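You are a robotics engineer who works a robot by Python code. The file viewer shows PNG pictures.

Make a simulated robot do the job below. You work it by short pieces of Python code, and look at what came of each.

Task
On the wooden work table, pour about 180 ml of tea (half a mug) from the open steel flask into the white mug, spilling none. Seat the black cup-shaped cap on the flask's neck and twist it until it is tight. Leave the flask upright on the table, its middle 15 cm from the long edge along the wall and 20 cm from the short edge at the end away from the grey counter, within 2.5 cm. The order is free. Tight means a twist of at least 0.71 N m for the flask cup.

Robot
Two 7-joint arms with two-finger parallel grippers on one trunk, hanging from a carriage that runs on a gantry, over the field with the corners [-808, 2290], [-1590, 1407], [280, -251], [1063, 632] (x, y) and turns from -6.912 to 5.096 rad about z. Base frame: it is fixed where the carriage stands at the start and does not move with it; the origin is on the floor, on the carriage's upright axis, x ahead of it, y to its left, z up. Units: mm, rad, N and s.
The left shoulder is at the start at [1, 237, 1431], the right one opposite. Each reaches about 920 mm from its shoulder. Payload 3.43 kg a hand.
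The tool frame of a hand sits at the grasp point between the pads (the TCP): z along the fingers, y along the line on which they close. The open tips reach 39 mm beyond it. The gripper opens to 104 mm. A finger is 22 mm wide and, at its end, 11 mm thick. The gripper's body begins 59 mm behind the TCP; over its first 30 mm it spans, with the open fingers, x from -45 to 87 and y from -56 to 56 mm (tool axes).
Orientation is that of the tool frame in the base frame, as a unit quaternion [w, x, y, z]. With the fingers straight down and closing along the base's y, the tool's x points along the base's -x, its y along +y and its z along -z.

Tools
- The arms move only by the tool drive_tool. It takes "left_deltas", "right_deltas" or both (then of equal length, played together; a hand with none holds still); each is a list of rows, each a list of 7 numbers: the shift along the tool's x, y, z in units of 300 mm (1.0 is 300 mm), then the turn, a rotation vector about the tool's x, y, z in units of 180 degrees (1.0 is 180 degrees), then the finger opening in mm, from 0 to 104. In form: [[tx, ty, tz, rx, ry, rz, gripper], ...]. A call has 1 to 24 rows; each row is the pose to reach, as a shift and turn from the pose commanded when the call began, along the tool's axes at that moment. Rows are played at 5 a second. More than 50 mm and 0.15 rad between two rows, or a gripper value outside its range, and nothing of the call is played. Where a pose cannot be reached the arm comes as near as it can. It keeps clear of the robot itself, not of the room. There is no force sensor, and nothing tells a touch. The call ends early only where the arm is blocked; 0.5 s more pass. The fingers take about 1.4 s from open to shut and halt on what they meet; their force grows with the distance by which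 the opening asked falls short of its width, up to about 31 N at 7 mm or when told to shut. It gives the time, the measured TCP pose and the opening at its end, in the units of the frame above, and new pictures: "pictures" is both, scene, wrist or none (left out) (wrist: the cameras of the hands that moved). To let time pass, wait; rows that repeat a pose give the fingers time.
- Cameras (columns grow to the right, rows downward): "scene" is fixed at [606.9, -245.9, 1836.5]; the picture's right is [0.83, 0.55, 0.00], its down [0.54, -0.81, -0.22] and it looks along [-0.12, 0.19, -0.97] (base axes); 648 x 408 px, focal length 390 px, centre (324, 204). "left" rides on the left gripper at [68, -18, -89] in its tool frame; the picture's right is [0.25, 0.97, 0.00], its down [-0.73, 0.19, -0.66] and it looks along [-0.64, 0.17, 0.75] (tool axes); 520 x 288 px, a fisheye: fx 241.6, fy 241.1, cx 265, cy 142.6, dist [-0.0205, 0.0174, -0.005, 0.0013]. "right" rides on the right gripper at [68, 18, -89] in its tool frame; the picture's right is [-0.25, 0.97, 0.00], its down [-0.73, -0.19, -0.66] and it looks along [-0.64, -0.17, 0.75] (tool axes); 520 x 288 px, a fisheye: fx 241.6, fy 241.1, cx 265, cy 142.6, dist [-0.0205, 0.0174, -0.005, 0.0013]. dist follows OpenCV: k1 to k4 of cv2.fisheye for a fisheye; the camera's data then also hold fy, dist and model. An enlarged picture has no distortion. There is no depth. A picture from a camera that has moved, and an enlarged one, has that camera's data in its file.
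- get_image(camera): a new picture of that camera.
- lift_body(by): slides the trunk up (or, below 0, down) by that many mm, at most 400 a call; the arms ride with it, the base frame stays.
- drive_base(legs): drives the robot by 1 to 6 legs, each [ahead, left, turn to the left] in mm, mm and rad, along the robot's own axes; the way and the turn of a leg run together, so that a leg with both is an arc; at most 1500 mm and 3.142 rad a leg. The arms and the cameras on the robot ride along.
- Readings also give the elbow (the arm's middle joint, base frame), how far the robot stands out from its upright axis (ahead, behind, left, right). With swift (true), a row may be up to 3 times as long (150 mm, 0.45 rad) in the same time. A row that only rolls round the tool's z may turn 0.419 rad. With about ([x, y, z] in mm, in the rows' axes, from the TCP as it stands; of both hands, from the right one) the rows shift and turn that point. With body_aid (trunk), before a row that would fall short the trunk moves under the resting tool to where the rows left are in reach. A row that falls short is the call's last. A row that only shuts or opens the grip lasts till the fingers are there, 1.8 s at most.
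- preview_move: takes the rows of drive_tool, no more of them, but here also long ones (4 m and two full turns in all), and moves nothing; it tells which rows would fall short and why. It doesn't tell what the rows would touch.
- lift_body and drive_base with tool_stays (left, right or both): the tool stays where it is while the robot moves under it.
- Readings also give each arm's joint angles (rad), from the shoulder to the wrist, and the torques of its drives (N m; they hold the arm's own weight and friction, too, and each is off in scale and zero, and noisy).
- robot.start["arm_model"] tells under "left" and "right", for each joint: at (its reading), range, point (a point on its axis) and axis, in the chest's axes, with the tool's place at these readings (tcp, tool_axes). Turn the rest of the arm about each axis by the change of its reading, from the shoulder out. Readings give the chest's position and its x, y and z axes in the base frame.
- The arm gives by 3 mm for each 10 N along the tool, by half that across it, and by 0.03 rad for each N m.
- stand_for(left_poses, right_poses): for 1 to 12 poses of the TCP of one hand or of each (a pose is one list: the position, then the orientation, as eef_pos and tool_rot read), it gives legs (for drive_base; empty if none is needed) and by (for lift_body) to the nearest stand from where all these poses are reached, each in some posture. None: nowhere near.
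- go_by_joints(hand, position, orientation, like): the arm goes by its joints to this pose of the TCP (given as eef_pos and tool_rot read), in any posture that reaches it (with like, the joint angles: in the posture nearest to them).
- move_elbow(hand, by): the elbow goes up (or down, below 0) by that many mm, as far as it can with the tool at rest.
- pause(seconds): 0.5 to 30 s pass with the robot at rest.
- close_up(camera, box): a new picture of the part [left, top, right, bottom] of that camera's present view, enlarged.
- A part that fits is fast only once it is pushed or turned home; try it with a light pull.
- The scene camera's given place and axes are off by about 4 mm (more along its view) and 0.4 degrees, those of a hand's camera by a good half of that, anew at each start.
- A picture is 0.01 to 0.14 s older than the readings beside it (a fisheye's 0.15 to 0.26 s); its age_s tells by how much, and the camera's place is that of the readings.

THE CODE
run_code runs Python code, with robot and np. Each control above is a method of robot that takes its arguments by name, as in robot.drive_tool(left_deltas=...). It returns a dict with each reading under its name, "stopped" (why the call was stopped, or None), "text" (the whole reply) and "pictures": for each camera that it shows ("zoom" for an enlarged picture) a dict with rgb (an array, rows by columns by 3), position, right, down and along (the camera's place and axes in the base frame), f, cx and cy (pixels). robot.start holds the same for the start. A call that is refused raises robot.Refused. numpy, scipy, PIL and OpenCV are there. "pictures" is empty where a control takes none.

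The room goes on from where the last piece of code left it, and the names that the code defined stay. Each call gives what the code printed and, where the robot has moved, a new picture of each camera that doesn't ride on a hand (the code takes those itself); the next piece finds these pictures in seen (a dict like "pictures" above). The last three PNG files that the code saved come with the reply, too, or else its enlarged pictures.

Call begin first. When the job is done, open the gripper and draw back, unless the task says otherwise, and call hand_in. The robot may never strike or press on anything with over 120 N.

Request:
begin()

```text
The code runs in /workdir/runs/start0.
time: 0.0
left_eef_pos: [470.8, 67.9, 1114.0]
left_tool_rot: [0.0, 0.0, 1.0, 0.0]
left_finger_gap: 103.8
left_joint angles: [-0.344, 0.044, 0.763, 1.253, 1.847, 2.861, 2.19]
left_joint torques: [0.55, 17.31, 17.71, 9.07, 0.08, 0.11, -0.03]
left_elbow: [143.2, 184.2, 1184.5]
right_eef_pos: [410.2, -242.6, 1168.9]
right_tool_rot: [0.0, 0.0, 1.0, 0.0]
right_finger_gap: 103.8
right_joint angles: [0.021, -0.63, 1.592, 1.098, 1.847, 2.861, 1.827]
right_joint torques: [0.1, 10.21, 14.77, 9.28, 0.08, 0.0, 0.03]
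right_elbow: [57.9, -237.1, 1238.7]
trunk travel left (down, up): [-444.0, 196.0]
robot x, y, heading: [-2.0, 3.2, 0.002]
stands out: [534.0, 169.0, 326.0, 310.0]
chest position: [0.7, 1.3, 1431.2]
chest axes: [[1.0, 0.0, 0.0], [0.0, 1.0, 0.0], [0.0, 0.0, 1.0]]
at 0 s; pictures: scene
```

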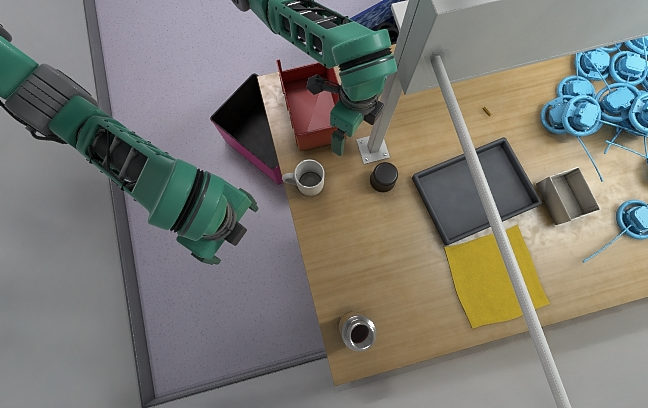

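```python
import json
from PIL import Image
print(robot.start.keys())
print(robot.start['arm_model'])
for k,v in robot.start['pictures'].items(): print(k,{a:b for a,b in v.items() if a!='rgb'})
im=robot.get_image(camera='scene')
Image.fromarray(im['pictures']['scene']['rgb']).resize((1296,816),Image.LANCZOS).save('s.png')
for c in ['left','right']:
    r=robot.get_image(camera=c); p=r['pictures'][c]
    print({a:b for a,b in p.items() if a!='rgb'})
    Image.fromarray(p['rgb']).resize((1040,576),Image.LANCZOS).save(c+'.png')
```

```text
dict_keys(['stopped', 'text', 'time', 'left_eef_pos', 'left_tool_rot', 'left_finger_gap', 'left_joint angles', 'left_joint torques', 'left_elbow', 'right_eef_pos', 'right_tool_rot', 'right_finger_gap', 'right_joint angles', 'right_joint torques', 'right_elbow', 'trunk travel left (down, up)', 'robot x, y, heading', 'stands out', 'chest position', 'chest axes', 'pictures', 'arm_model'])
{'left': {'at': [-0.34331, 0.04328, 0.76341, 1.2535, 1.84691, 2.8599, 2.19021], 'range': [[-1.8675, 1.8675], [-1.15192, 2.16421], [-0.45379, 1.65806], [0.03491, 2.56563], [-2.86234, 2.86234], [-2.86234, 2.86234], [-3.00197, 3.00197]], 'point': [[0.0, 235.9, 102.8], [0.0, 235.9, 0.0], [6.6, 233.6, -161.5], [141.0, 185.5, -246.3], [257.7, 143.8, -222.8], [470.6, 67.7, -102.4], [470.6, 67.7, -172.4]], 'axis': [[0.0, 0.0, 1.0], [-0.3366, -0.9416, 0.0], [-0.3366, -0.9416, 0.0], [-0.3366, -0.9416, 0.0], [-0.8311, 0.2971, -0.4701], [-0.705, 0.5027, 0.5002], [0.0, 0.0, 1.0]], 'slides': [False, False, False, False, False, False, False], 'tcp': [470.6, 67.7, -316.9], 'tool_axes': [[-1.0, 0.0001, 0.0], [0.0001, 1.0, 0.0], [0.0, 0.0, -1.0]]}, 'right': {'at': [0.02025, -0.63059, 1.59261, 1.09851, 1.84726, 2.8599, 1.82701], 'range': [[-1.8675, 1.8675], [-1.15192, 2.16421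], [-0.45379, 1.65806], [0.03491, 2.56563], [-2.86234, 2.86234], [-2.86234, 2.86234], [-3.00197, 3.00197]], 'point': [[0.0, -235.9, 102.8], [0.0, -235.9, 0.0], [-95.3, -234.0, -130.6], [58.7, -237.1, -192.3], [182.7, -239.6, -168.7], [408.7, -244.2, -48.3], [408.7, -244.2, -118.3]], 'axis': [[0.0, 0.0, -1.0], [-0.0203, -0.9998, 0.0], [-0.0203, -0.9998, 0.0], [-0.0203, -0.9998, 0.0], [0.8823, -0.0179, 0.4703], [0.8378, 0.2194, -0.4999], [0.0003, 0.0001, -1.0]], 'slides': [False, False, False, False, False, False, False], 'tcp': [408.7, -244.2, -262.8], 'tool_axes': [[-1.0, 0.0001, -0.0003], [0.0001, 1.0, 0.0001], [0.0003, 0.0001, -1.0]]}}
scene {'position': array([ 606.9, -245.9, 1836.5]), 'right': array([0.8344, 0.5512, 0.    ]), 'down': array([ 0.5372, -0.8132, -0.2237]), 'along': array([-0.1233,  0.1866, -0.9747]), 'f': 389.9, 'cx': 324.0, 'cy': 204.0, 'age_s': 0.113}
right {'position': array([ 341.3, -227.7, 1257.4]), 'right': array([2.545e-01, 9.671e-01, 2.000e-04]), 'down': array([ 0.7283, -0.1918,  0.6578]), 'along': array([ 0.6362, -0.1673, -0.7532]), 'f': 241.6, 'cx': 265.0, 'cy': 142.6, 'fy': 241.1, 'dist': array([-0.0205,  0.0174, -0.005 ,  0.0013]), 'model': 'fisheye', 'age_s': 0.242}
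left {'position': array([ 404.3,   51.7, 1202.2]), 'right': array([-2.538e-01,  9.672e-01, -1.000e-04]), 'down': array([0.7289, 0.1913, 0.6574]), 'along': array([ 0.6359,  0.1668, -0.7535]), 'f': 241.6, 'cx': 265.0, 'cy': 142.6, 'fy': 241.1, 'dist': array([-0.0205,  0.0174, -0.005 ,  0.0013]), 'model': 'fisheye', 'age_s': 0.247}
{'position': array([ 404.3,   51.7, 1202.2]), 'right': array([-2.538e-01,  9.672e-01, -1.000e-04]), 'down': array([0.7289, 0.1913, 0.6574]), 'along': array([ 0.6359,  0.1668, -0.7535]), 'f': 241.6, 'cx': 265.0, 'cy': 142.6, 'fy': 241.1, 'dist': array([-0.0205,  0.0174, -0.005 ,  0.0013]), 'model': 'fisheye', 'age_s': 0.247}
{'position': array([ 341.3, -227.7, 1257.4]), 'right': array([2.545e-01, 9.671e-01, 2.000e-04]), 'down': array([ 0.7283, -0.1918,  0.6578]), 'along': array([ 0.6362, -0.1673, -0.7532]), 'f': 241.6, 'cx': 265.0, 'cy': 142.6, 'fy': 241.1, 'dist': array([-0.0205,  0.0174, -0.005 ,  0.0013]), 'model': 'fisheye', 'age_s': 0.242}
at 0 s; pictures: s.png, left.png, right.png
```

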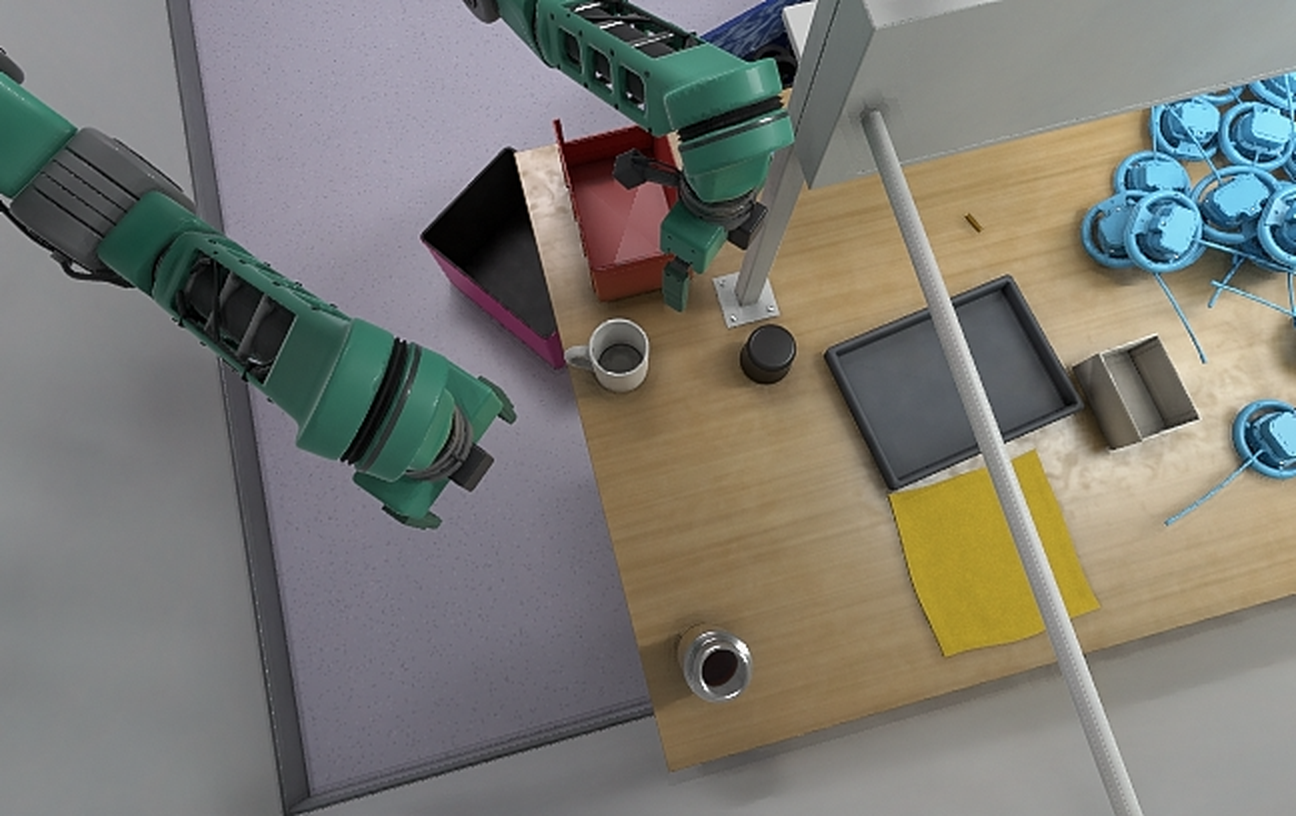

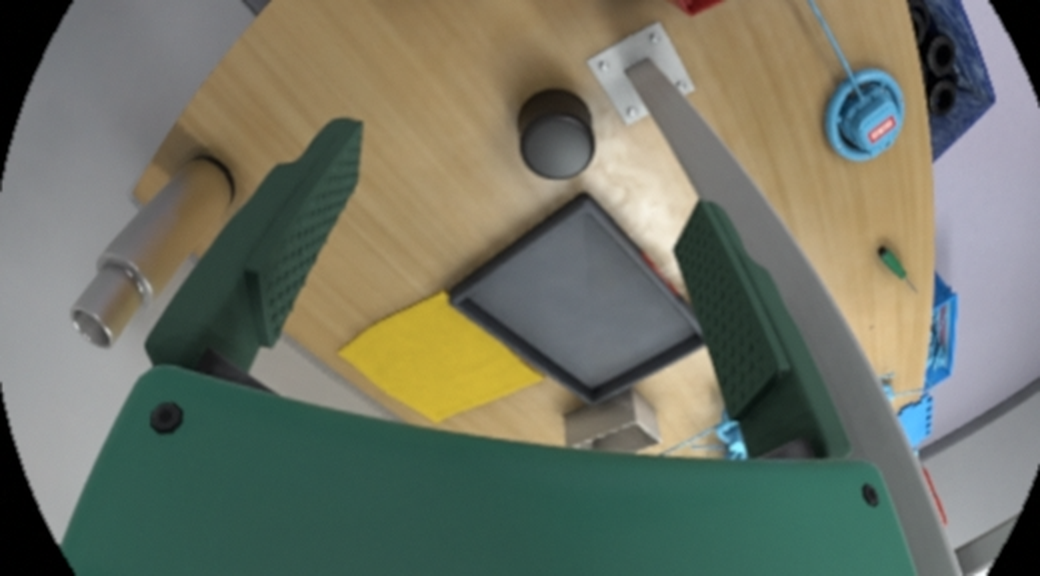

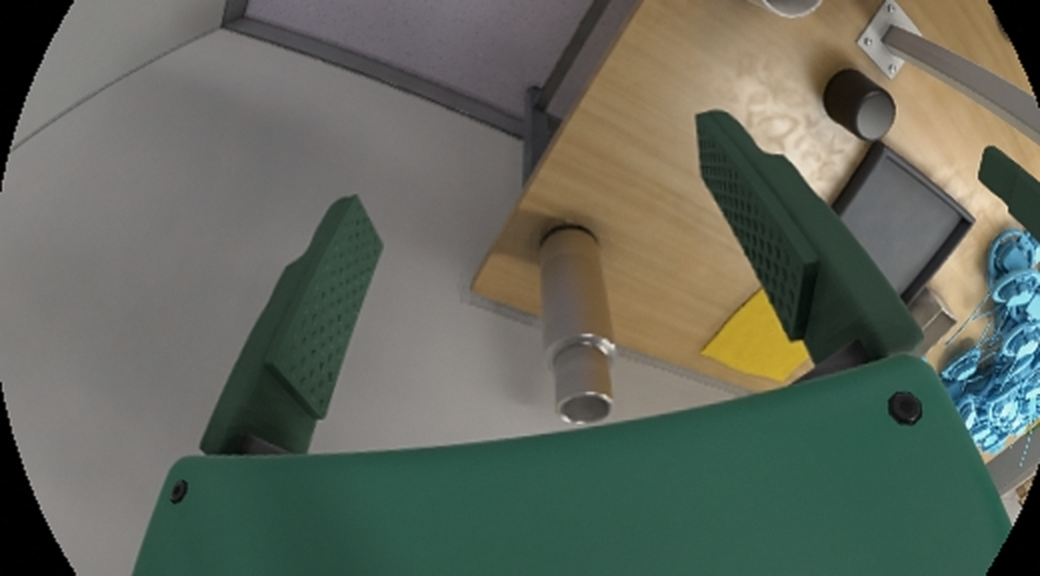

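```python
import cv2
from scipy.spatial.transform import Rotation as Rot
from scipy.optimize import least_squares
np.set_printoptions(precision=3,suppress=True,linewidth=160)
def meta(p): return {a:b for a,b in p.items() if a!='rgb'}
def camR(p):
    R=np.array([p['right'],p['down'],p['along']],float).T
    U,S,V=np.linalg.svd(R); return U@V
def ray(p,uv):
    u,v=uv
    x=(u-p['cx'])/p['f']; y=(v-p['cy'])/p.get('fy',p['f'])
    if p.get('model')=='fisheye':
        td=np.hypot(x,y); k=p['dist']; t=td
        for _ in range(20):
            t=td/(1+k[0]*t**2+k[1]*t**4+k[2]*t**6+k[3]*t**8)
        d=np.array([np.sin(t)*x/max(td,1e-9),np.sin(t)*y/max(td,1e-9),np.cos(t)])
    else: d=np.array([x,y,1.]); d/=np.linalg.norm(d)
    return camR(p)@d
def proj(p,P):
    P=np.atleast_2d(np.array(P,float)); c=(P-p['position'])@camR(p)
    if p.get('model')=='fisheye':
        r=np.hypot(c[:,0],c[:,1]); t=np.arctan2(r,c[:,2]); k=p['dist']
        td=t*(1+k[0]*t**2+k[1]*t**4+k[2]*t**6+k[3]*t**8)
        x=td*c[:,0]/np.maximum(r,1e-9); y=td*c[:,1]/np.maximum(r,1e-9)
    else: x=c[:,0]/c[:,2]; y=c[:,1]/c[:,2]
    return np.stack([p['cx']+p['f']*x,p['cy']+p.get('fy',p['f'])*y],1)
def onz(p,uv,z):
    d=ray(p,uv); return p['position']+d*(z-p['position'][2])/d[2]
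def tri(obs):
    A=np.zeros((3,3));b=np.zeros(3)
    for p,uv in obs:
        d=ray(p,uv);M=np.eye(3)-np.outer(d,d);A+=M;b+=M@p['position']
    X=np.linalg.solve(A,b)
    return X,[float(np.linalg.norm(np.cross(X-p['position'],ray(p,uv)))) for p,uv in obs]
def save(p,name,s=1):
    im=Image.fromarray(p['rgb'])
    if s!=1: im=im.resize((int(im.width*s),int(im.height*s)),Image.LANCZOS)
    im.save(name)
def zoom(cam,box,name=None):
    r=robot.close_up(camera=cam,box=list(box)); p=r['pictures']['zoom']
    if name: save(p,name)
    return p
def pic(cam,name=None,s=2):
    p=robot.get_image(camera=cam)['pictures'][cam]
    if name: save(p,name,s)
    return p
S0=pic('scene');L0=pic('left');R0=pic('right')
z1=zoom('scene',[275,135,415,215],'z1.png'); print(meta(z1),z1['rgb'].shape)
z2=zoom('scene',[310,300,410,395],'z2.png'); print(meta(z2),z2['rgb'].shape)
z3=zoom('right',[220,100,340,220],'z3.png'); print(meta(z3),z3['rgb'].shape)
```

```text
{'position': array([ 606.9, -245.9, 1836.5]), 'right': array([0.834, 0.551, 0.   ]), 'down': array([ 0.537, -0.813, -0.224]), 'along': array([-0.123,  0.187, -0.975]), 'f': 1804.7, 'cx': 226.8, 'cy': 338.2, 'age_s': 0.113} (408, 648, 3)
{'position': array([ 606.9, -245.9, 1836.5]), 'right': array([0.834, 0.551, 0.   ]), 'down': array([ 0.537, -0.813, -0.224]), 'along': array([-0.123,  0.187, -0.975]), 'f': 1674.5, 'cx': 169.4, 'cy': -412.3, 'age_s': 0.113} (408, 648, 3)
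{'position': array([ 341.3, -227.7, 1257.4]), 'right': array([0.255, 0.967, 0.   ]), 'down': array([ 0.728, -0.192,  0.658]), 'along': array([ 0.636, -0.167, -0.753]), 'f': 979.8, 'cx': 192.2, 'cy': 181.3, 'age_s': 0.242} (520, 520, 3)
at 0 s; pictures: z1.png, z2.png, z3.png
```

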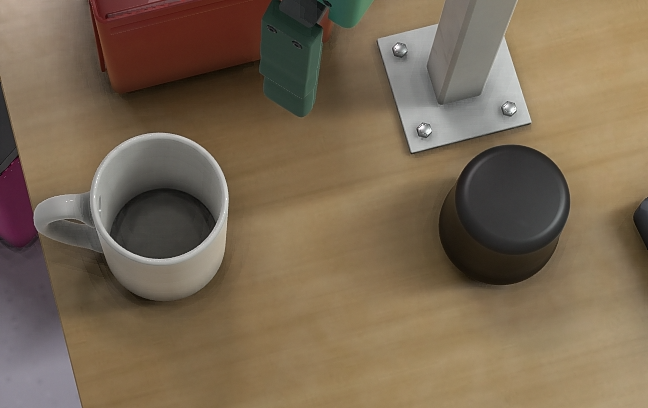

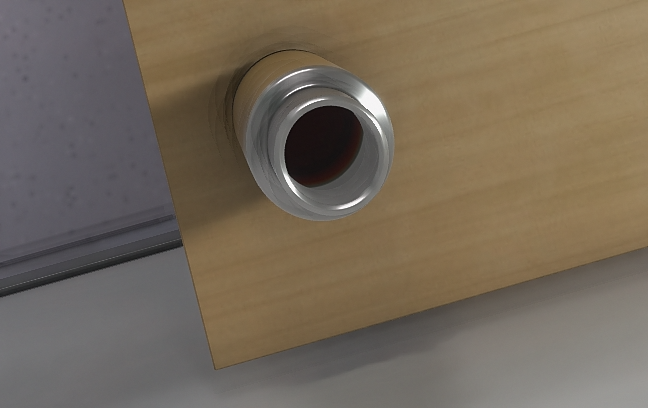

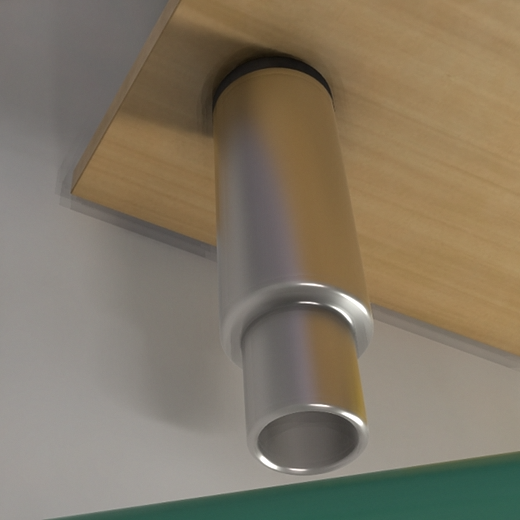

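```python
print('corner',tri([(z2,(216,369)),(z3,(71,192))]))
print('flasktop',tri([(z2,(333,157)),(z3,(308,440))]))
print('flasktop',tri([(z2,(333,157)),(z3,(308,440)),(L0,(45,163))]))
z4=zoom('left',[230,0,370,100],'z4.png')
z5=zoom('right',[360,0,500,100],'z5.png')
z6=zoom('left',[20,50,150,190],'z6.png')
```

```text
corner (array([ 758.663, -424.665,  749.178]), [0.0834080215049688, 0.08340802150519235])
flasktop (array([ 718.759, -273.872, 1002.618]), [0.6089030496253666, 0.608903049625442])
flasktop (array([ 720.571, -273.323, 1000.519]), [2.0041258760038123, 0.7803347352903278, 1.9086545645763733])
at 0 s; pictures: z4.png, z5.png, z6.png
```

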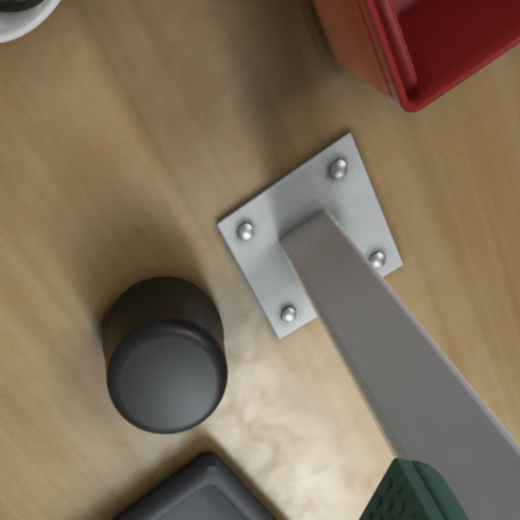

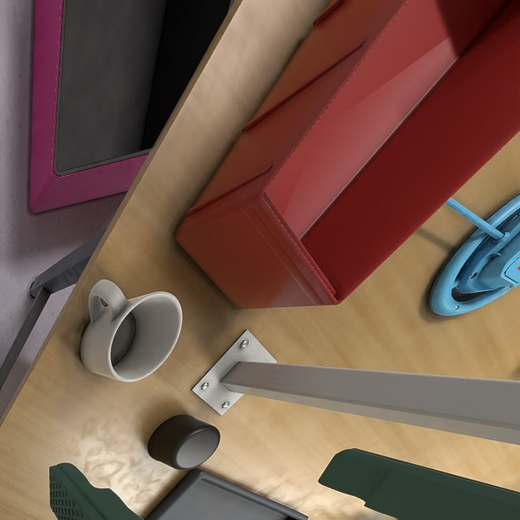

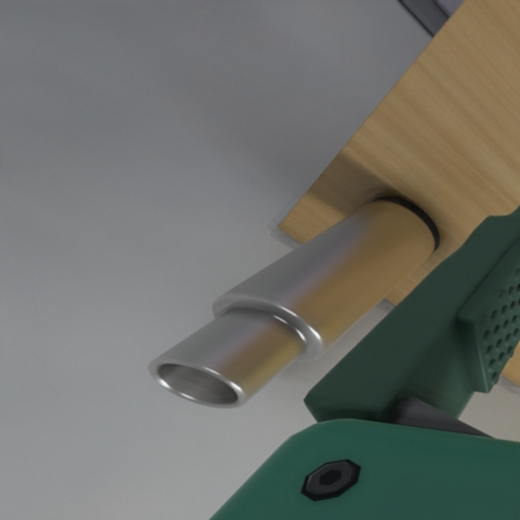

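```python
print('plate c',tri([(z1,(411,153)),(z4,(217,222)),(z5,(192,391))]))
print('plate c2',tri([(z1,(531,123)),(z4,(280,338)),(z5,(222,416))]))
print('plate c3',tri([(z1,(377,39)),(z4,(350,132)),(z5,(247,329))]))
print('captop',tri([(z1,(513,199)),(z4,(167,377))]))
print('mugtop',tri([(z1,(159.5,198)),(z5,(147,337))]))
print('corner',tri([(z2,(216,369)),(z3,(71,192)),(z6,(277,228))]))
print('flasktop',tri([(z2,(333,157)),(z3,(308,440)),(z6,(197,383))]))
for n,uv in dict(c0=(335,385),c1=(258,76),e1=(648,297),back=(570,57),back2=(404,94),tray1=(412,177),tray2=(446,245),cloth=(472,328),cloth2=(549,303),red1=(300,150)).items(): print(n,onz(S0,uv,750))
```

```text
plate c (array([500.918, 129.696, 749.683]), [2.836243092002204, 2.3159819102216375, 0.7795799694304092])
plate c2 (array([553.395, 189.166, 750.507]), [3.483658094492436, 2.8886982451422374, 0.6299969050086417])
plate c3 (array([440.954, 184.106, 745.993]), [2.6101594184403307, 2.5023382326219954, 1.1124138444345493])
captop (array([572.703, 119.926, 803.246]), [2.392058868362385, 2.3920588683623123])
mugtop (array([401.221,  -5.553, 841.965]), [2.7530647918170317, 2.7530647918170814])
corner (array([ 761.501, -424.126,  747.428]), [2.7633071662445814, 1.71315739859152, 4.322438540927256])
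flasktop (array([ 720.608, -273.262, 1000.875]), [2.100716299395662, 0.5025279833526076, 2.1035603613582707])
c0 [ 757.64  -422.547  750.   ]
c1 [ 75.356 188.471 750.   ]
e1 [1344.806  230.416  750.   ]
back [851.685 780.387 750.   ]
back2 [483.339 384.806 750.   ]
tray1 [638.408 170.208 750.   ]
tray2 [818.356  51.883 750.   ]
cloth [ 985.345 -103.345  750.   ]
cloth2 [1127.892   68.224  750.   ]
red1 [320.142  59.584 750.   ]
at 0 s; pictures: none, as the robot has not moved
```

```python
AM=robot.start['arm_model']
st=robot.start
def q2R(q): return Rot.from_quat([q[1],q[2],q[3],q[0]]).as_matrix()
def R2q(R):
    q=Rot.from_matrix(R).as_quat(); return [float(q[3]),float(q[0]),float(q[1]),float(q[2])]
def rv(v): return Rot.from_rotvec(np.array(v,float)).as_matrix()
def Rz(a): return rv([0,0,a])
D=np.pi/180
def chest(s=None):
    s=s or st
    return np.array(s['chest position'],float),np.array(s['chest axes'],float).T
def fk(hand,q,ch=None,pts=False):
    m=AM[hand]; R=np.eye(3); t=np.zeros(3); P=[]
    for i in range(7):
        a=np.array(m['axis'][i]); a=a/np.linalg.norm(a); p=np.array(m['point'][i])
        P.append(R@p+t)
        Ri=rv(a*(q[i]-m['at'][i])); t=t+R@(p-Ri@p); R=R@Ri
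    pos=R@np.array(m['tcp'])+t; Rt=R@np.array(m['tool_axes']).T
    c,Rc=ch or chest()
    if pts: return Rc@pos+c,Rc@Rt,[Rc@x+c for x in P]
    return Rc@pos+c,Rc@Rt
def ik(hand,p,R,q0,ch=None,w=0.5):
    rg=np.array(AM[hand]['range']); q0=np.clip(np.array(q0,float),rg[:,0]+1e-3,rg[:,1]-1e-3)
    def f(q):
        a,B=fk(hand,q,ch)
        return np.r_[a-p,300*Rot.from_matrix(B@R.T).as_rotvec(),w*(q-q0)]
    s=least_squares(f,q0,bounds=(rg[:,0],rg[:,1]),max_nfev=60)
    return s.x,np.linalg.norm(s.fun[:6])
def pose(hand,s=None):
    s=s or st
    return np.array(s[hand+'_eef_pos'],float),q2R(s[hand+'_tool_rot'])
def Q(hand): return np.array(st[hand+'_joint angles'])
def upd(r):
    global st
    st=r
    if r.get('stopped'): print('STOPPED:',r['stopped'])
    return r
def show(h=None):
    for k in ([h] if h else ['left','right']):
        p,R=pose(k); print(k,'t',st['time'],'p',p,'uv',touv(p),'x',R[:,0],'z',R[:,2],'gap',st[k+'_finger_gap'],'\n   q',Q(k),'tq',np.array(st[k+'_joint torques']),'elb',st[k+'_elbow'])
C0=np.array([758.,-423.,0]); ang=48.1*D
U=np.array([np.cos(ang),np.sin(ang),0]); V=np.array([-np.sin(ang),np.cos(ang),0]); Z=np.array([0,0,1.])
def touv(p): p=np.array(p,float); return np.array([(p-C0)@U,(p-C0)@V,p[2]])
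def W(u,v,z): return C0+u*U+v*V+z*Z
def frame(z,x):
    z=np.array(z,float);z/=np.linalg.norm(z);x=np.array(x,float);x=x-z*(x@z);x/=np.linalg.norm(x)
    return np.array([x,np.cross(z,x),z]).T
grip={'left':104.,'right':104.}
def row(p0,R0_,p,R,g):
    return [float(a) for a in np.r_[R0_.T@(p-p0)/300,Rot.from_matrix(R0_.T@R).as_rotvec()/np.pi,g]]
def interp(p0,Ra,p1,Rb,mm=30,rad=0.1,n=None,ease=True):
    w=Rot.from_matrix(Ra.T@Rb).as_rotvec()
    if n is None: n=max(1,int(np.ceil(max(np.linalg.norm(p1-p0)/mm,np.linalg.norm(w)/rad)*(1.4 if ease else 1))))
    out=[]
    for i in range(1,n+1):
        s=i/n
        if ease: s=0.3*s+0.7*(0.5-0.5*np.cos(np.pi*s))
        out.append((p0+(p1-p0)*s,Ra@rv(w*s)))
    return out
def play(hand,poses,g=None,ref=None,pictures=None):
    # poses absolute; ref = pose taken as the commanded one at start (default measured)
    if g is not None: grip[hand]=g
    p0,Ra=ref or pose(hand)
    for i in range(0,len(poses),24):
        ch=poses[i:i+24]
        kw={hand+'_deltas':[row(p0,Ra,p,R,grip[hand]) for p,R in ch]}
        if pictures and i+24>=len(poses): kw['pictures']=pictures
        r=upd(robot.drive_tool(**kw))
        if r.get('stopped'): print(r['text'][:600]); return r
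        p0,Ra=ch[-1]
    return r
def move(hand,p=None,R=None,g=None,mm=30,rad=0.1,n=None,pictures=None):
    p0,Ra=pose(hand)
    p=p0 if p is None else np.array(p,float); R=Ra if R is None else R
    r=play(hand,interp(p0,Ra,p,R,mm,rad,n),g,pictures=pictures)
    a,B=pose(hand); e=np.linalg.norm(a-p); ea=np.linalg.norm(Rot.from_matrix(B.T@R).as_rotvec())
    if e>3 or ea>0.025: print('move error',a-p,ea)
    return r
def prev(hand,poses):
    p0,Ra=pose(hand)
    return robot.preview_move(**{hand+'_deltas':[row(p0,Ra,p,R,grip[hand]) for p,R in poses]})['text']
for h in ['left','right']: print(fk(h,Q(h)))
show()
for n,P in dict(flask=[720,-273,1000],mug=[401,-5.5,842],cap=[572.7,120,803],post=[497,187,750]).items(): print(n,touv(P))
a=zoom('right',[0,0,520,288],'z1.png'); print(meta(a))
a=zoom('left',[360,100,520,288],'z2.png'); print(meta(a))
a=zoom('scene',[340,0,648,190],'z3.png')
```

```text
(array([ 471.181,   68.449, 1114.283]), array([[-1.   ,  0.   , -0.001],
       [ 0.   ,  1.   , -0.001],
       [ 0.001, -0.001, -1.   ]]))
(array([ 409.379, -243.059, 1168.155]), array([[-1.   ,  0.002, -0.   ],
       [ 0.002,  1.   ,  0.001],
       [ 0.   ,  0.001, -1.   ]]))
left t 0.0 p [ 470.8   67.9 1114. ] uv [ 173.581  541.605 1114.   ] x [-1.  0.  0.] z [ 0.  0. -1.] gap 103.8 
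   q [-0.344  0.044  0.763  1.253  1.847  2.861  2.19 ] tq [ 0.55 17.31 17.71  9.07  0.08  0.11 -0.03] elb [143.2, 184.2, 1184.5]
right t 0.0 p [ 410.2 -242.6 1168.9] uv [ -97.998  379.349 1168.9  ] x [-1.  0.  0.] z [ 0.  0. -1.] gap 103.8 
   q [ 0.021 -0.63   1.592  1.098  1.847  2.861  1.827] tq [ 0.1  10.21 14.77  9.28  0.08  0.    0.03] elb [57.9, -237.1, 1238.7]
flask [  86.269  128.459 1000.   ]
mug [ 72.334 544.539 842.   ]
cap [280.412 500.554 803.   ]
post [279.726 601.643 750.   ]
{'position': array([ 341.3, -227.7, 1257.4]), 'right': array([0.255, 0.967, 0.   ]), 'down': array([ 0.728, -0.192,  0.658]), 'along': array([ 0.636, -0.167, -0.753]), 'f': 121.3, 'cx': 259.8, 'cy': 259.8, 'age_s': 0.242}
{'position': array([ 404.3,   51.7, 1202.2]), 'right': array([-0.254,  0.967, -0.   ]), 'down': array([0.729, 0.191, 0.657]), 'along': array([ 0.636,  0.167, -0.753]), 'f': 212.1, 'cx': 64.8, 'cy': 64.8, 'age_s': 0.247}
at 0 s; pictures: z1.png, z2.png, z3.png
```

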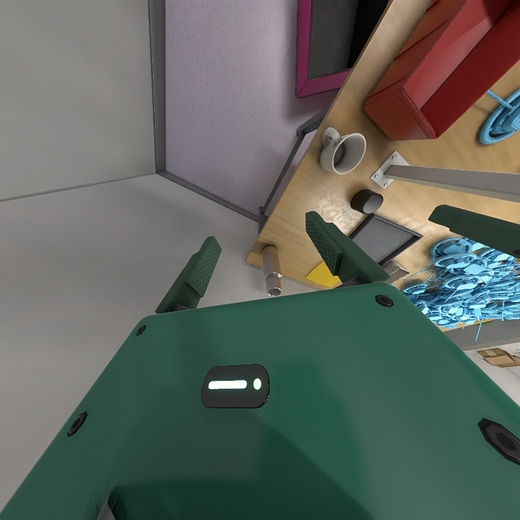

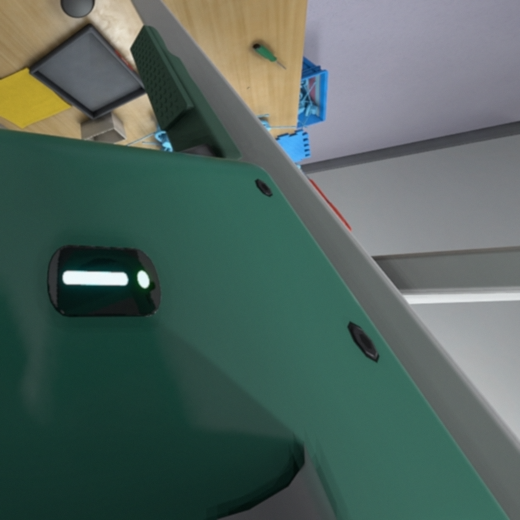

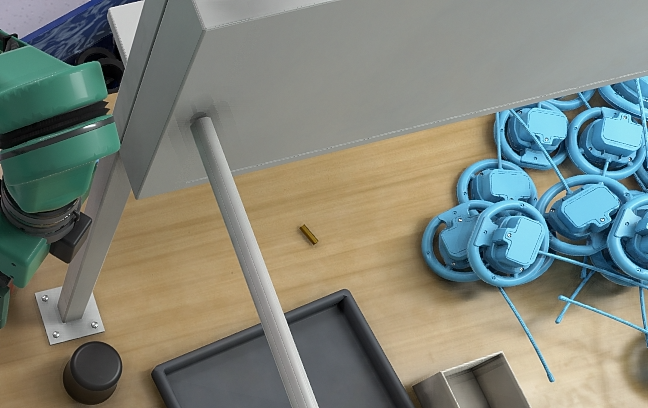

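```python
rng=np.random.default_rng(0)
def margin(hand,q):
    rg=np.array(AM[hand]['range']); return np.minimum(q-rg[:,0],rg[:,1]-q)
def allik(hand,p,R,ch=None,n=14):
    rg=np.array(AM[hand]['range']); out=[]
    for i in range(n):
        q0=rg.mean(1)+(rg[:,1]-rg[:,0])*rng.uniform(-.4,.4,7); q0[:4]=rg[:4].mean(1)
        q,e=ik(hand,p,R,q0,ch,w=0.05)
        if e<1 and not any(np.abs(q-o)[4:].max()<0.6 for o in out): out.append(q)
    return out
for name,xs in [('camup',Z),('camdown',-Z)]:
  for yaw in [0,-30]:
    zt=Rz(yaw*D)@U
    R=frame(zt,xs)
    for lab,p,RR in [('grasp',W(86,128,865),R),('pour',W(72,545,900)-150*np.cross(Z,zt),rv(-zt*90*D)@R)]:
        print(name,yaw,lab)
        for q in allik('right',p,RR,ch=(np.array([0,0,1281.]),np.eye(3))): print('   ',q,margin('right',q).min().round(2))
```

```text
camup 0 grasp
camup 0 pour
    [ 0.08  -0.308  0.365  1.433  1.923 -1.078  0.19 ] 0.82
    [ 0.08  -0.425  0.614  1.263 -1.772  1.082  2.7  ] 0.3
camup -30 grasp
    [ 0.199  0.49  -0.079  0.879 -1.29   0.674 -2.273] 0.37
    [ 0.199  0.437  0.045  0.8    2.213 -0.678  1.201] 0.5
camup -30 pour
    [-0.087 -0.748  0.448  1.711 -1.053  0.322  2.443] 0.4
    [-0.087 -0.518  0.012  1.961  2.107 -0.296 -0.401] 0.47
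camdown 0 grasp
camdown 0 pour
    [ 0.079 -0.173  0.088  1.603  1.902 -1.076 -2.918] 0.08
    [ 0.079 -0.727  1.492  0.44   2.146 -1.135  3.002] 0.0
    [ 0.08  -0.21   0.163  1.559 -1.816  1.077 -0.365] 0.62
camdown -30 grasp
    [ 0.199  0.477 -0.05   0.862  2.201 -0.674 -1.928] 0.4
    [ 0.199  0.435  0.048  0.798 -1.278  0.679  0.851] 0.5
camdown -30 pour
    [-0.087 -0.571  0.114  1.905 -1.161  0.3   -0.575] 0.57
    [-0.087 -0.586  0.142  1.89   2.138 -0.3    2.711] 0.29
at 0 s; pictures: none, as the robot has not moved
```

```python
print('room corner',touv(onz(S0,(145,405),0)))
zt=Rz(-15*D)@U; Rg=frame(zt,Z)
p=np.array([480,-300,1160.])
sol=allik('right',p,Rg)
for q in sol: print(q,margin('right',q).min())
```

```text
room corner [-836.299  -28.043    0.   ]
[ 0.547 -0.36   0.325  1.819  1.847 -1.34   2.183] 0.7467096645302298
[ 0.547 -0.387  0.375  1.79  -2.046  1.34  -1.72 ] 0.764920427042212
at 0 s; pictures: none, as the robot has not moved
```

```python
def gbj(hand,p,R,like=None):
    kw=dict(hand=hand,position=[float(a) for a in p],orientation=R2q(R))
    if like is not None: kw['like']=[float(a) for a in like]
    r=upd(robot.go_by_joints(**kw)); return r
try:
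    r=gbj('right',p,Rg,sol[0]); print(r['text'])
    R1=pic('right','r.png')
    a=zoom('right',[60,0,470,150],'z1.png'); print(meta(a))
except robot.Refused as e: print(e)
```

```text
time: 6.0
left_eef_pos: [470.8, 67.8, 1114.0]
left_tool_rot: [0.0, 0.0, 1.0, 0.0]
left_finger_gap: 103.8
left_joint angles: [-0.344, 0.014, 0.84, 1.201, 1.868, 2.838, 2.211]
left_joint torques: [0.51, 16.81, 18.44, 8.89, 0.01, 0.16, -0.07]
left_elbow: [138.6, 188.1, 1186.3]
right_eef_pos: [479.6, -300.4, 1159.9]
right_tool_rot: [-0.203, 0.676, 0.202, 0.68]
right_finger_gap: 103.8
right_joint angles: [0.546, -0.848, 1.223, 1.234, 1.93, -1.326, 1.983]
right_joint torques: [0.08, 7.6, 13.85, 9.99, 1.13, 0.5, 0.08]
right_elbow: [-22.3, -220.8, 1181.6]
trunk travel left (down, up): [-444.0, 196.0]
robot x, y, heading: [-2.1, 3.2, 0.002]
stands out: [547.0, 194.0, 326.0, 477.0]
chest position: [1.1, 0.0, 1424.7]
chest axes: [[1.0, 0.0, 0.0], [0.0, 1.0, 0.0], [0.0, 0.0, 1.0]]
{'position': array([ 414.4, -365.5, 1227.6]), 'right': array([ 0.53 , -0.809, -0.253]), 'down': array([-0.651, -0.198, -0.733]), 'along': array([ 0.543,  0.553, -0.632]), 'f': 185.6, 'cx': 259.8, 'cy': 346.6, 'age_s': 0.218}
at 6 s; pictures: scene, r.png, z1.png
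```

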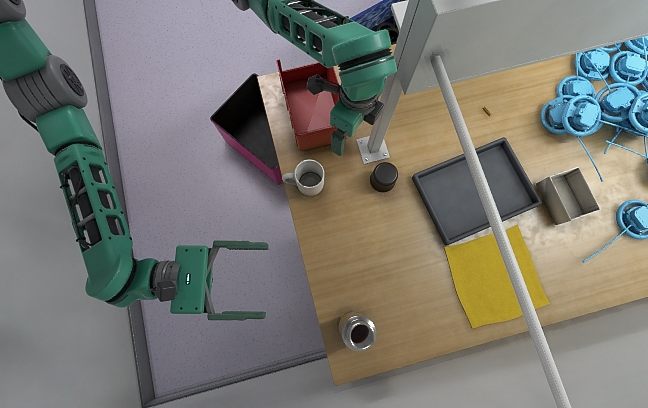

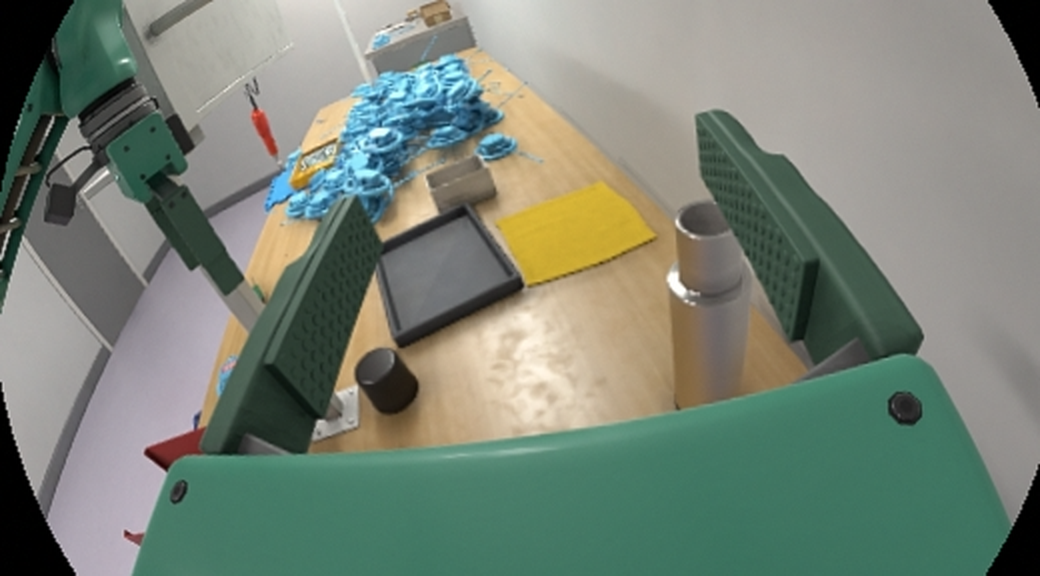

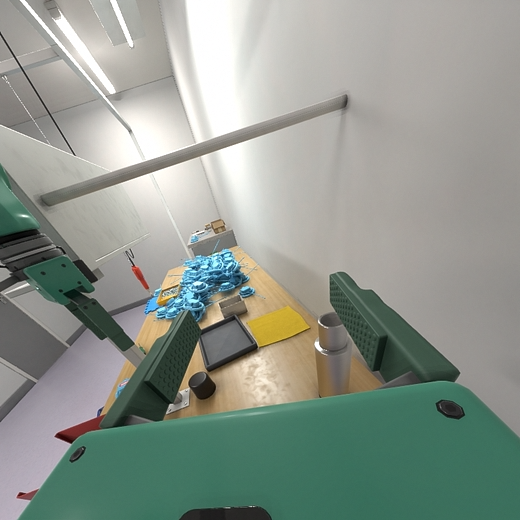

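```python
X,e=tri([(a,(45,200)),(S0,(436,58))]); print('rod start',touv(X),e)
d=ray(a,(346,100)); 
t=(-28-touv(a['position'])[1])/(d@V); print('rod end',touv(a['position']+t*d))
zf=zoom('right',[300,90,410,210],'z1.png'); print(meta(zf))
zc=zoom('right',[165,160,225,220],'z2.png'); print(meta(zc))
zm=zoom('left',[170,0,260,60],'z3.png'); print(meta(zm))
```

```text
rod start [ 286.477  531.168 1301.49 ] [2.0858911022635405, 2.0858911022634508]
rod end [ 305.694  -28.    1304.931]
{'position': array([ 414.4, -365.5, 1227.6]), 'right': array([ 0.53 , -0.809, -0.253]), 'down': array([-0.651, -0.198, -0.733]), 'along': array([ 0.543,  0.553, -0.632]), 'f': 885.0, 'cx': -120.3, 'cy': 226.0, 'age_s': 0.218}
{'position': array([ 414.4, -365.5, 1227.6]), 'right': array([ 0.53 , -0.809, -0.253]), 'down': array([-0.651, -0.198, -0.733]), 'along': array([ 0.543,  0.553, -0.632]), 'f': 1781.5, 'cx': 817.9, 'cy': -122.2, 'age_s': 0.218}
{'position': array([ 404.3,   51.6, 1202.2]), 'right': array([-0.254,  0.967, -0.   ]), 'down': array([0.729, 0.192, 0.657]), 'along': array([ 0.636,  0.167, -0.754]), 'f': 1132.3, 'cx': 544.4, 'cy': 871.5, 'age_s': 0.256}
at 6 s; pictures: z1.png, z2.png, z3.png
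```

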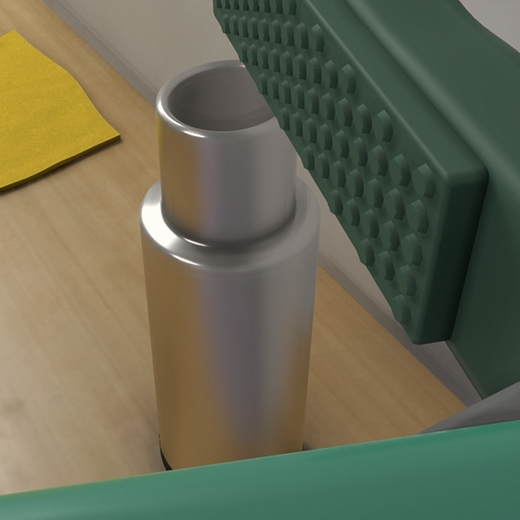

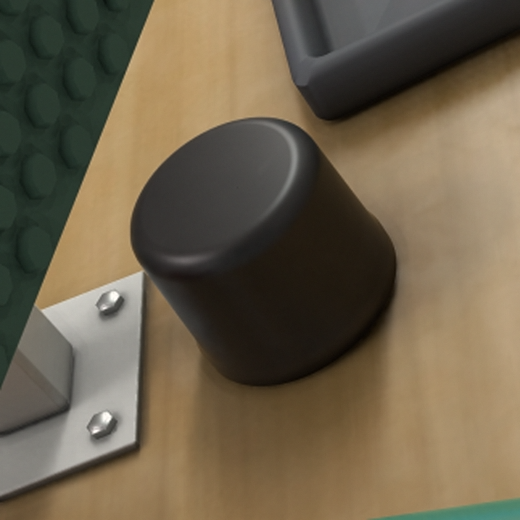

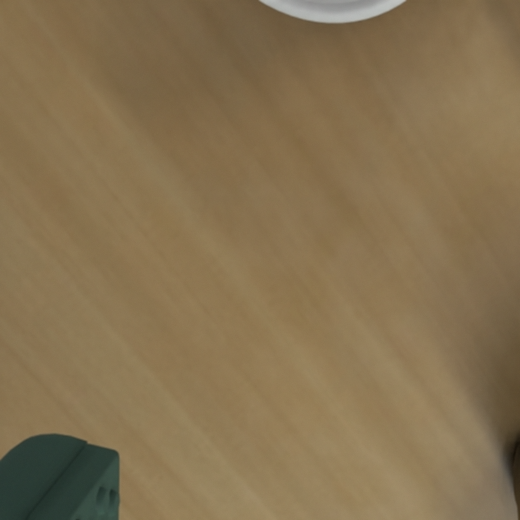

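```python
CAM={'left':(np.array([68,-18,-89.]),np.array([-0.636,0.167,0.7535])),'right':(np.array([68,18,-89.]),np.array([-0.636,-0.167,0.7535]))}
def down(yaw): return Rz(yaw)@np.diag([-1,1,-1.])
def viewpose(hand,R,P,dist):
    c,al=CAM[hand]; return P-R@al*dist-R@c
MUG=np.array([401.,-5.5,842])
Rv=down(-35*D); pv=viewpose('left',Rv,MUG+[0,0,-10],290); print(pv,touv(pv))
zt=Rz(-10*D)@U; Rg=frame(zt,Z); pd=np.cross(Z,zt)
tests=[('right','grasp',W(86,128,865),Rg,[0.2,0.4,0.05,0.8,2.2,-0.7,1.2]),
('right','pour',MUG+[0,0,50]-150*pd,rv(-zt*88*D)@Rg,[0.08,-.3,.36,1.4,1.9,-1,0.2]),
('right','prepour',MUG+[0,0,20]-120*pd,Rg,[0.08,-.3,.36,1.4,1.9,-1,1.7]),
('right','capst',W(90,330,840),Rg,[0.08,-.3,.36,1.4,1.9,-1,1.7]),
('right','final',W(200,150,865),Rg,[0.2,0.4,0.05,0.8,2.2,-0.7,1.2]),
('left','view',pv,Rv,Q('left')),
('left','cap',W(280,500,800),down(30*D),Q('left')),
('left','capst',W(90,330,1000),down(0*D),Q('left'))]
for dv,du,hd,hz in [(0,0,0,1350),(-120,5,0,1400),(-200,5,0,1425),(-200,5,-15,1425),(-300,5,-15,1425)]:
    ch=(dv*V+du*U+hz*Z,Rz(hd*D)); print('stand',dv,du,hd,hz)
    for h,n,p,R,q0 in tests:
        q,e=ik(h,p,R,q0,ch,w=0.3); print('   ',h,n,q,round(e,1),margin(h,q).min().round(2))
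```

```text
[288.164  36.36  961.515] [ 28.136 656.48  961.515]
stand 0 0 0 1350
    right grasp [ 0.288  0.876 -0.228  0.327  2.263 -1.174  1.203] 40.3 0.23
    right pour [ 0.062 -0.326  0.255  1.36   2.111 -0.897 -0.14 ] 0.0 0.71
    right prepour [-0.012 -0.322  0.21   1.317  2.233 -0.856  1.233] 0.0 0.63
    right capst [ 0.079  0.087  0.107  0.926  2.275 -0.989  1.215] 0.0 0.56
    right final [ 0.096  0.913 -0.228  0.327  2.311 -0.937  1.092] 67.2 0.23
    left view [-0.606 -0.521  0.735  1.769  2.06   2.621  2.055] 0.0 0.24
    left cap [-0.136  0.65  -0.228  1.126  2.558  1.959  3.002] 69.5 0.0
    left capst [-0.572  1.14  -0.228  0.768  2.446  2.067  3.002] 7.8 0.0
stand -120 5 0 1400
    right grasp [ 0.2    0.719 -0.228  0.327  2.447 -1.259  1.033] 4.0 0.23
    right pour [-0.238 -0.464  0.167  1.417  2.518 -0.709 -0.645] 0.0 0.34
    right prepour [-0.358 -0.426  0.141  1.318  2.771 -0.71   0.652] 0.0 0.09
    right capst [-0.142 -0.098  0.082  1.01   2.56  -0.883  0.887] 0.0 0.3
    right final [-0.021  0.776 -0.228  0.327  2.537 -0.998  0.894] 33.6 0.23
    left view [-0.562 -0.862  0.502  2.152  2.335  2.247  2.287] 0.0 0.29
    left cap [-0.028  0.35  -0.228  1.38   2.586  1.878  3.002] 40.4 0.0
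    left capst [-0.551  0.308  0.471  1.044  2.301  2.299  2.853] 0.0 0.15
stand -200 5 0 1425
    right grasp [ 0.1    0.32  -0.093  0.695  2.437 -1.123  1.045] 0.0 0.36
    right pour [-0.487 -0.324 -0.227  1.614  2.862 -0.618 -0.998] 15.4 0.0
    right prepour [-0.522 -0.286 -0.228  1.521  2.862 -0.656  0.546] 36.7 0.0
    right capst [-0.362 -0.027 -0.227  1.181  2.862 -0.815  0.6  ] 2.6 0.0
    right final [-0.133  0.694 -0.228  0.327  2.716 -1.028  0.753] 17.5 0.15
    left view [-0.474 -1.109  0.381  2.316  2.514  1.934  2.377] 0.0 0.04
    left cap [ 0.066  0.168 -0.228  1.514  2.614  1.78   3.002] 19.5 0.0
    left capst [-0.522 -0.015  0.556  1.317  2.259  2.361  2.781] 0.0 0.22
stand -200 5 -15 1425
    right grasp [-0.163  0.693 -0.228  0.327  2.521 -1.174  0.935] 17.2 0.23
    right pour [-0.673 -0.364  0.145  1.282  2.818 -0.653 -0.944] 0.0 0.04
    right prepour [-0.724 -0.15  -0.227  1.392  2.862 -0.675  0.555] 16.2 0.0
    right capst [-0.541  0.043  0.019  0.834  2.799 -0.887  0.673] 0.0 0.06
    right final [-0.374  0.761 -0.228  0.327  2.616 -0.917  0.797] 52.1 0.23
    left view [-0.427 -1.152  0.061  2.561  2.592  1.771  2.67 ] 0.0 0.0
    left cap [ 0.348 -0.021 -0.228  1.707  2.607  1.776  3.002] 12.1 0.0
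    left capst [-0.315 -0.211  0.581  1.526  2.207  2.434  2.784] 0.0 0.22
stand -300 5 -15 1425
    right grasp [-0.31   0.239 -0.076  0.786  2.52  -0.987  0.943] 0.0 0.34
    right pour [-0.871 -0.277 -0.228  1.619  2.862 -0.506 -1.04 ] 44.4 0.0
    right prepour [-0.909 -0.233 -0.228  1.523  2.862 -0.54   0.506] 65.1 0.0
    right capst [-0.747 -0.015 -0.228  1.224  2.862 -0.69   0.555] 28.8 0.0
    right final [-0.525  0.693 -0.228  0.327  2.852 -0.967  0.636] 16.7 0.01
    left view [ 1.696 -1.152 -0.119  2.566  2.64   1.663  0.595] 59.4 0.0
    left cap [ 0.561 -0.542  0.428  1.497  2.643  1.656  2.867] 0.0 0.14
    left capst [-0.268 -0.526  0.564  1.872  2.188  2.459  2.718] 0.0 0.28
at 6 s; pictures: none, as the robot has not moved
```

```python
def aim(cam,p,P,half,name=None):
    # zoom on 3D point P with half-size in mm; p = latest full picture of that camera
    P=np.array(P,float); d=P-p['position']; dist=np.linalg.norm(d); d/=dist
    e1=np.cross(d,p['down']); e1/=np.linalg.norm(e1); e2=np.cross(d,e1)
    pts=[P+half*(np.cos(t)*e1+np.sin(t)*e2) for t in np.linspace(0,6.28,16)]
    uv=proj(p,pts); H,Wd=p['rgb'].shape[:2]
    box=[max(0,uv[:,0].min()),max(0,uv[:,1].min()),min(Wd,uv[:,0].max()),min(H,uv[:,1].max())]
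    return zoom(cam,[int(round(b)) for b in box],name)
pv=viewpose('left',Rv,MUG+[0,0,-10],300)+np.array([0,0,40])
print(pv)
print(prev('left',[(np.array([330,60,1090.]),down(-20*D)),(pv,Rv)]))
move('left',[330,60,1090.],down(-20*D)); move('left',pv,Rv); show('left')
L1=pic('left','l.png'); zm=aim('left',L1,MUG-[0,0,35],75,'z1.png'); print(meta(zm))
```

```text
[ 281.996   38.64  1009.05 ]
every row is in reach
left t 9.3 p [ 280.9   40.  1007. ] uv [  25.993  664.318 1007.   ] x [-0.817  0.576  0.002] z [-0.002  0.001 -1.   ] gap 103.8 
   q [-0.614 -0.63   0.803  1.653  2.293  2.311  2.295] tq [-0.01  6.76 14.78  9.92  0.09  0.15 -0.04] elb [-22.8, 255.5, 1163.1]
{'position': array([ 215.5,   63.3, 1095.6]), 'right': array([0.351, 0.936, 0.002]), 'down': array([ 0.707, -0.266,  0.655]), 'along': array([ 0.614, -0.228, -0.755]), 'f': 1178.2, 'cx': 262.7, 'cy': 401.8, 'age_s': 0.25}
at 9 s; pictures: scene, l.png, z1.png
```

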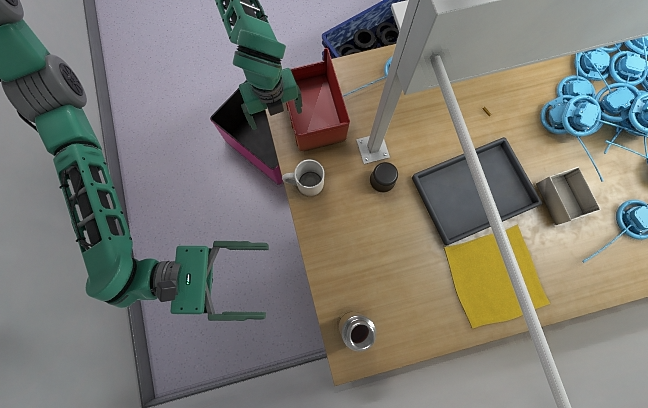

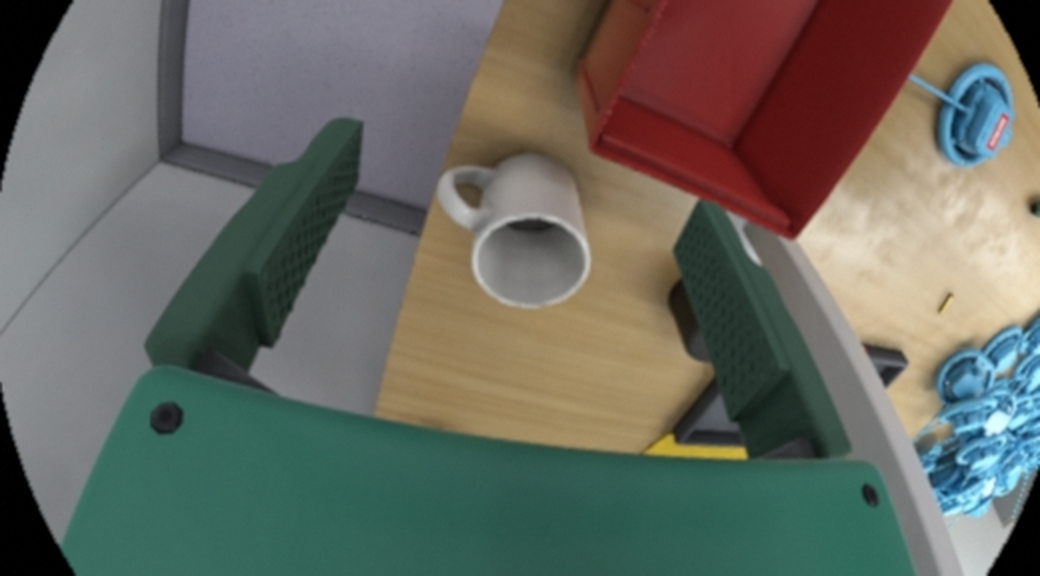

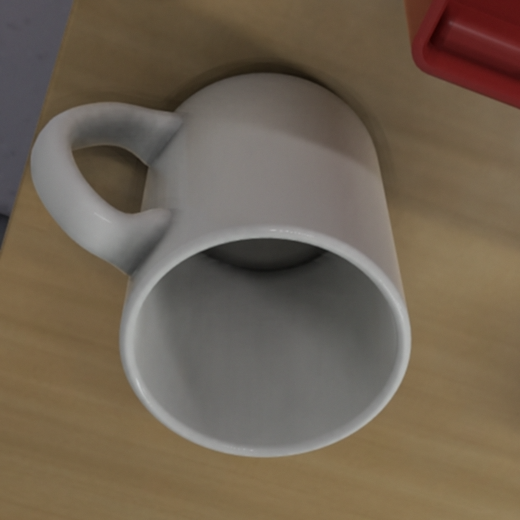

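```python
from scipy import ndimage as ndi
def circ(c,r,n=90,ax=Z,a0=0,a1=2*np.pi):
    ax=np.array(ax,float); e1=np.cross(ax,[0.01,1,0.02]); e1/=np.linalg.norm(e1); e2=np.cross(ax,e1)
    t=np.linspace(a0,a1,n,endpoint=False); return np.array(c,float)+r*(np.outer(np.cos(t),e1)+np.outer(np.sin(t),e2))
def overlay(p,curves,name,s=2):
    im=cv2.resize(p['rgb'],None,fx=s,fy=s,interpolation=cv2.INTER_CUBIC).copy()
    cols=[(255,0,0),(0,255,0),(0,120,255),(255,255,0),(255,0,255),(0,255,255)]
    for i,c in enumerate(curves):
        for u,v in proj(p,c):
            if abs(u)<5000 and abs(v)<5000: cv2.circle(im,(int(round((u+.5)*s-.5)),int(round((v+.5)*s-.5))),1,cols[i%6],-1)
    Image.fromarray(im).save(name)
def fitcirc(obs,x0,fix={}):
    # obs: list of (pic, [uv...]); x=(cx,cy,z,r)
    idx=[i for i in range(4) if i not in fix]
    def full(y):
        x=np.array(x0,float); x[idx]=y
        for k,v in fix.items(): x[k]=v
        return x
    def f(y):
        x=full(y); return np.array([np.linalg.norm(onz(p,uv,x[2])[:2]-x[:2])-x[3] for p,uvs in obs for uv in uvs])
    s=least_squares(f,np.array(x0,float)[idx],loss='soft_l1',f_scale=0.3); return full(s.x),np.abs(s.fun).mean()
def edgepts(p,curve,w=6,sign=0,closed=True):
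    g=ndi.gaussian_filter(p['rgb'].astype(float),(1,1,0)); uv=proj(p,curve); out=[]
    t=np.roll(uv,-1,0)-np.roll(uv,1,0); cen=uv.mean(0)
    for a,b in zip(uv,t):
        n=np.array([b[1],-b[0]]); n/=np.linalg.norm(n)
        if n@(a-cen)<0: n=-n
        s=np.arange(-w,w+.01,.25); pts=a+s[:,None]*n
        val=np.stack([ndi.map_coordinates(g[...,k],[pts[:,1],pts[:,0]],order=1,mode='nearest') for k in range(3)],1)
        d=np.gradient(val,axis=0); sc=np.linalg.norm(d,axis=1) if sign==0 else sign*d.sum(1)
        i=np.argmax(sc)
        if 0<i<len(s)-1: out.append(pts[i])
    return out
x,e=fitcirc([(zm,[(120,340),(266,457),(411,342),(268,226)])],[401,-5,842,41],{2:842}); print(x,e)
zm1=zm
move('left',[420,20,1030.],down(-80*D)); L2=pic('left','l.png'); zm2=aim('left',L2,MUG-[0,0,35],80,'z2.png')
S1=pic('scene'); zs=aim('scene',S1,MUG-[0,0,35],70,'z3.png')
```

```text
[404.617  -6.065 842.     40.016] 0.1842058896845824
at 12 s; pictures: scene, l.png, z2.png, z3.png
```

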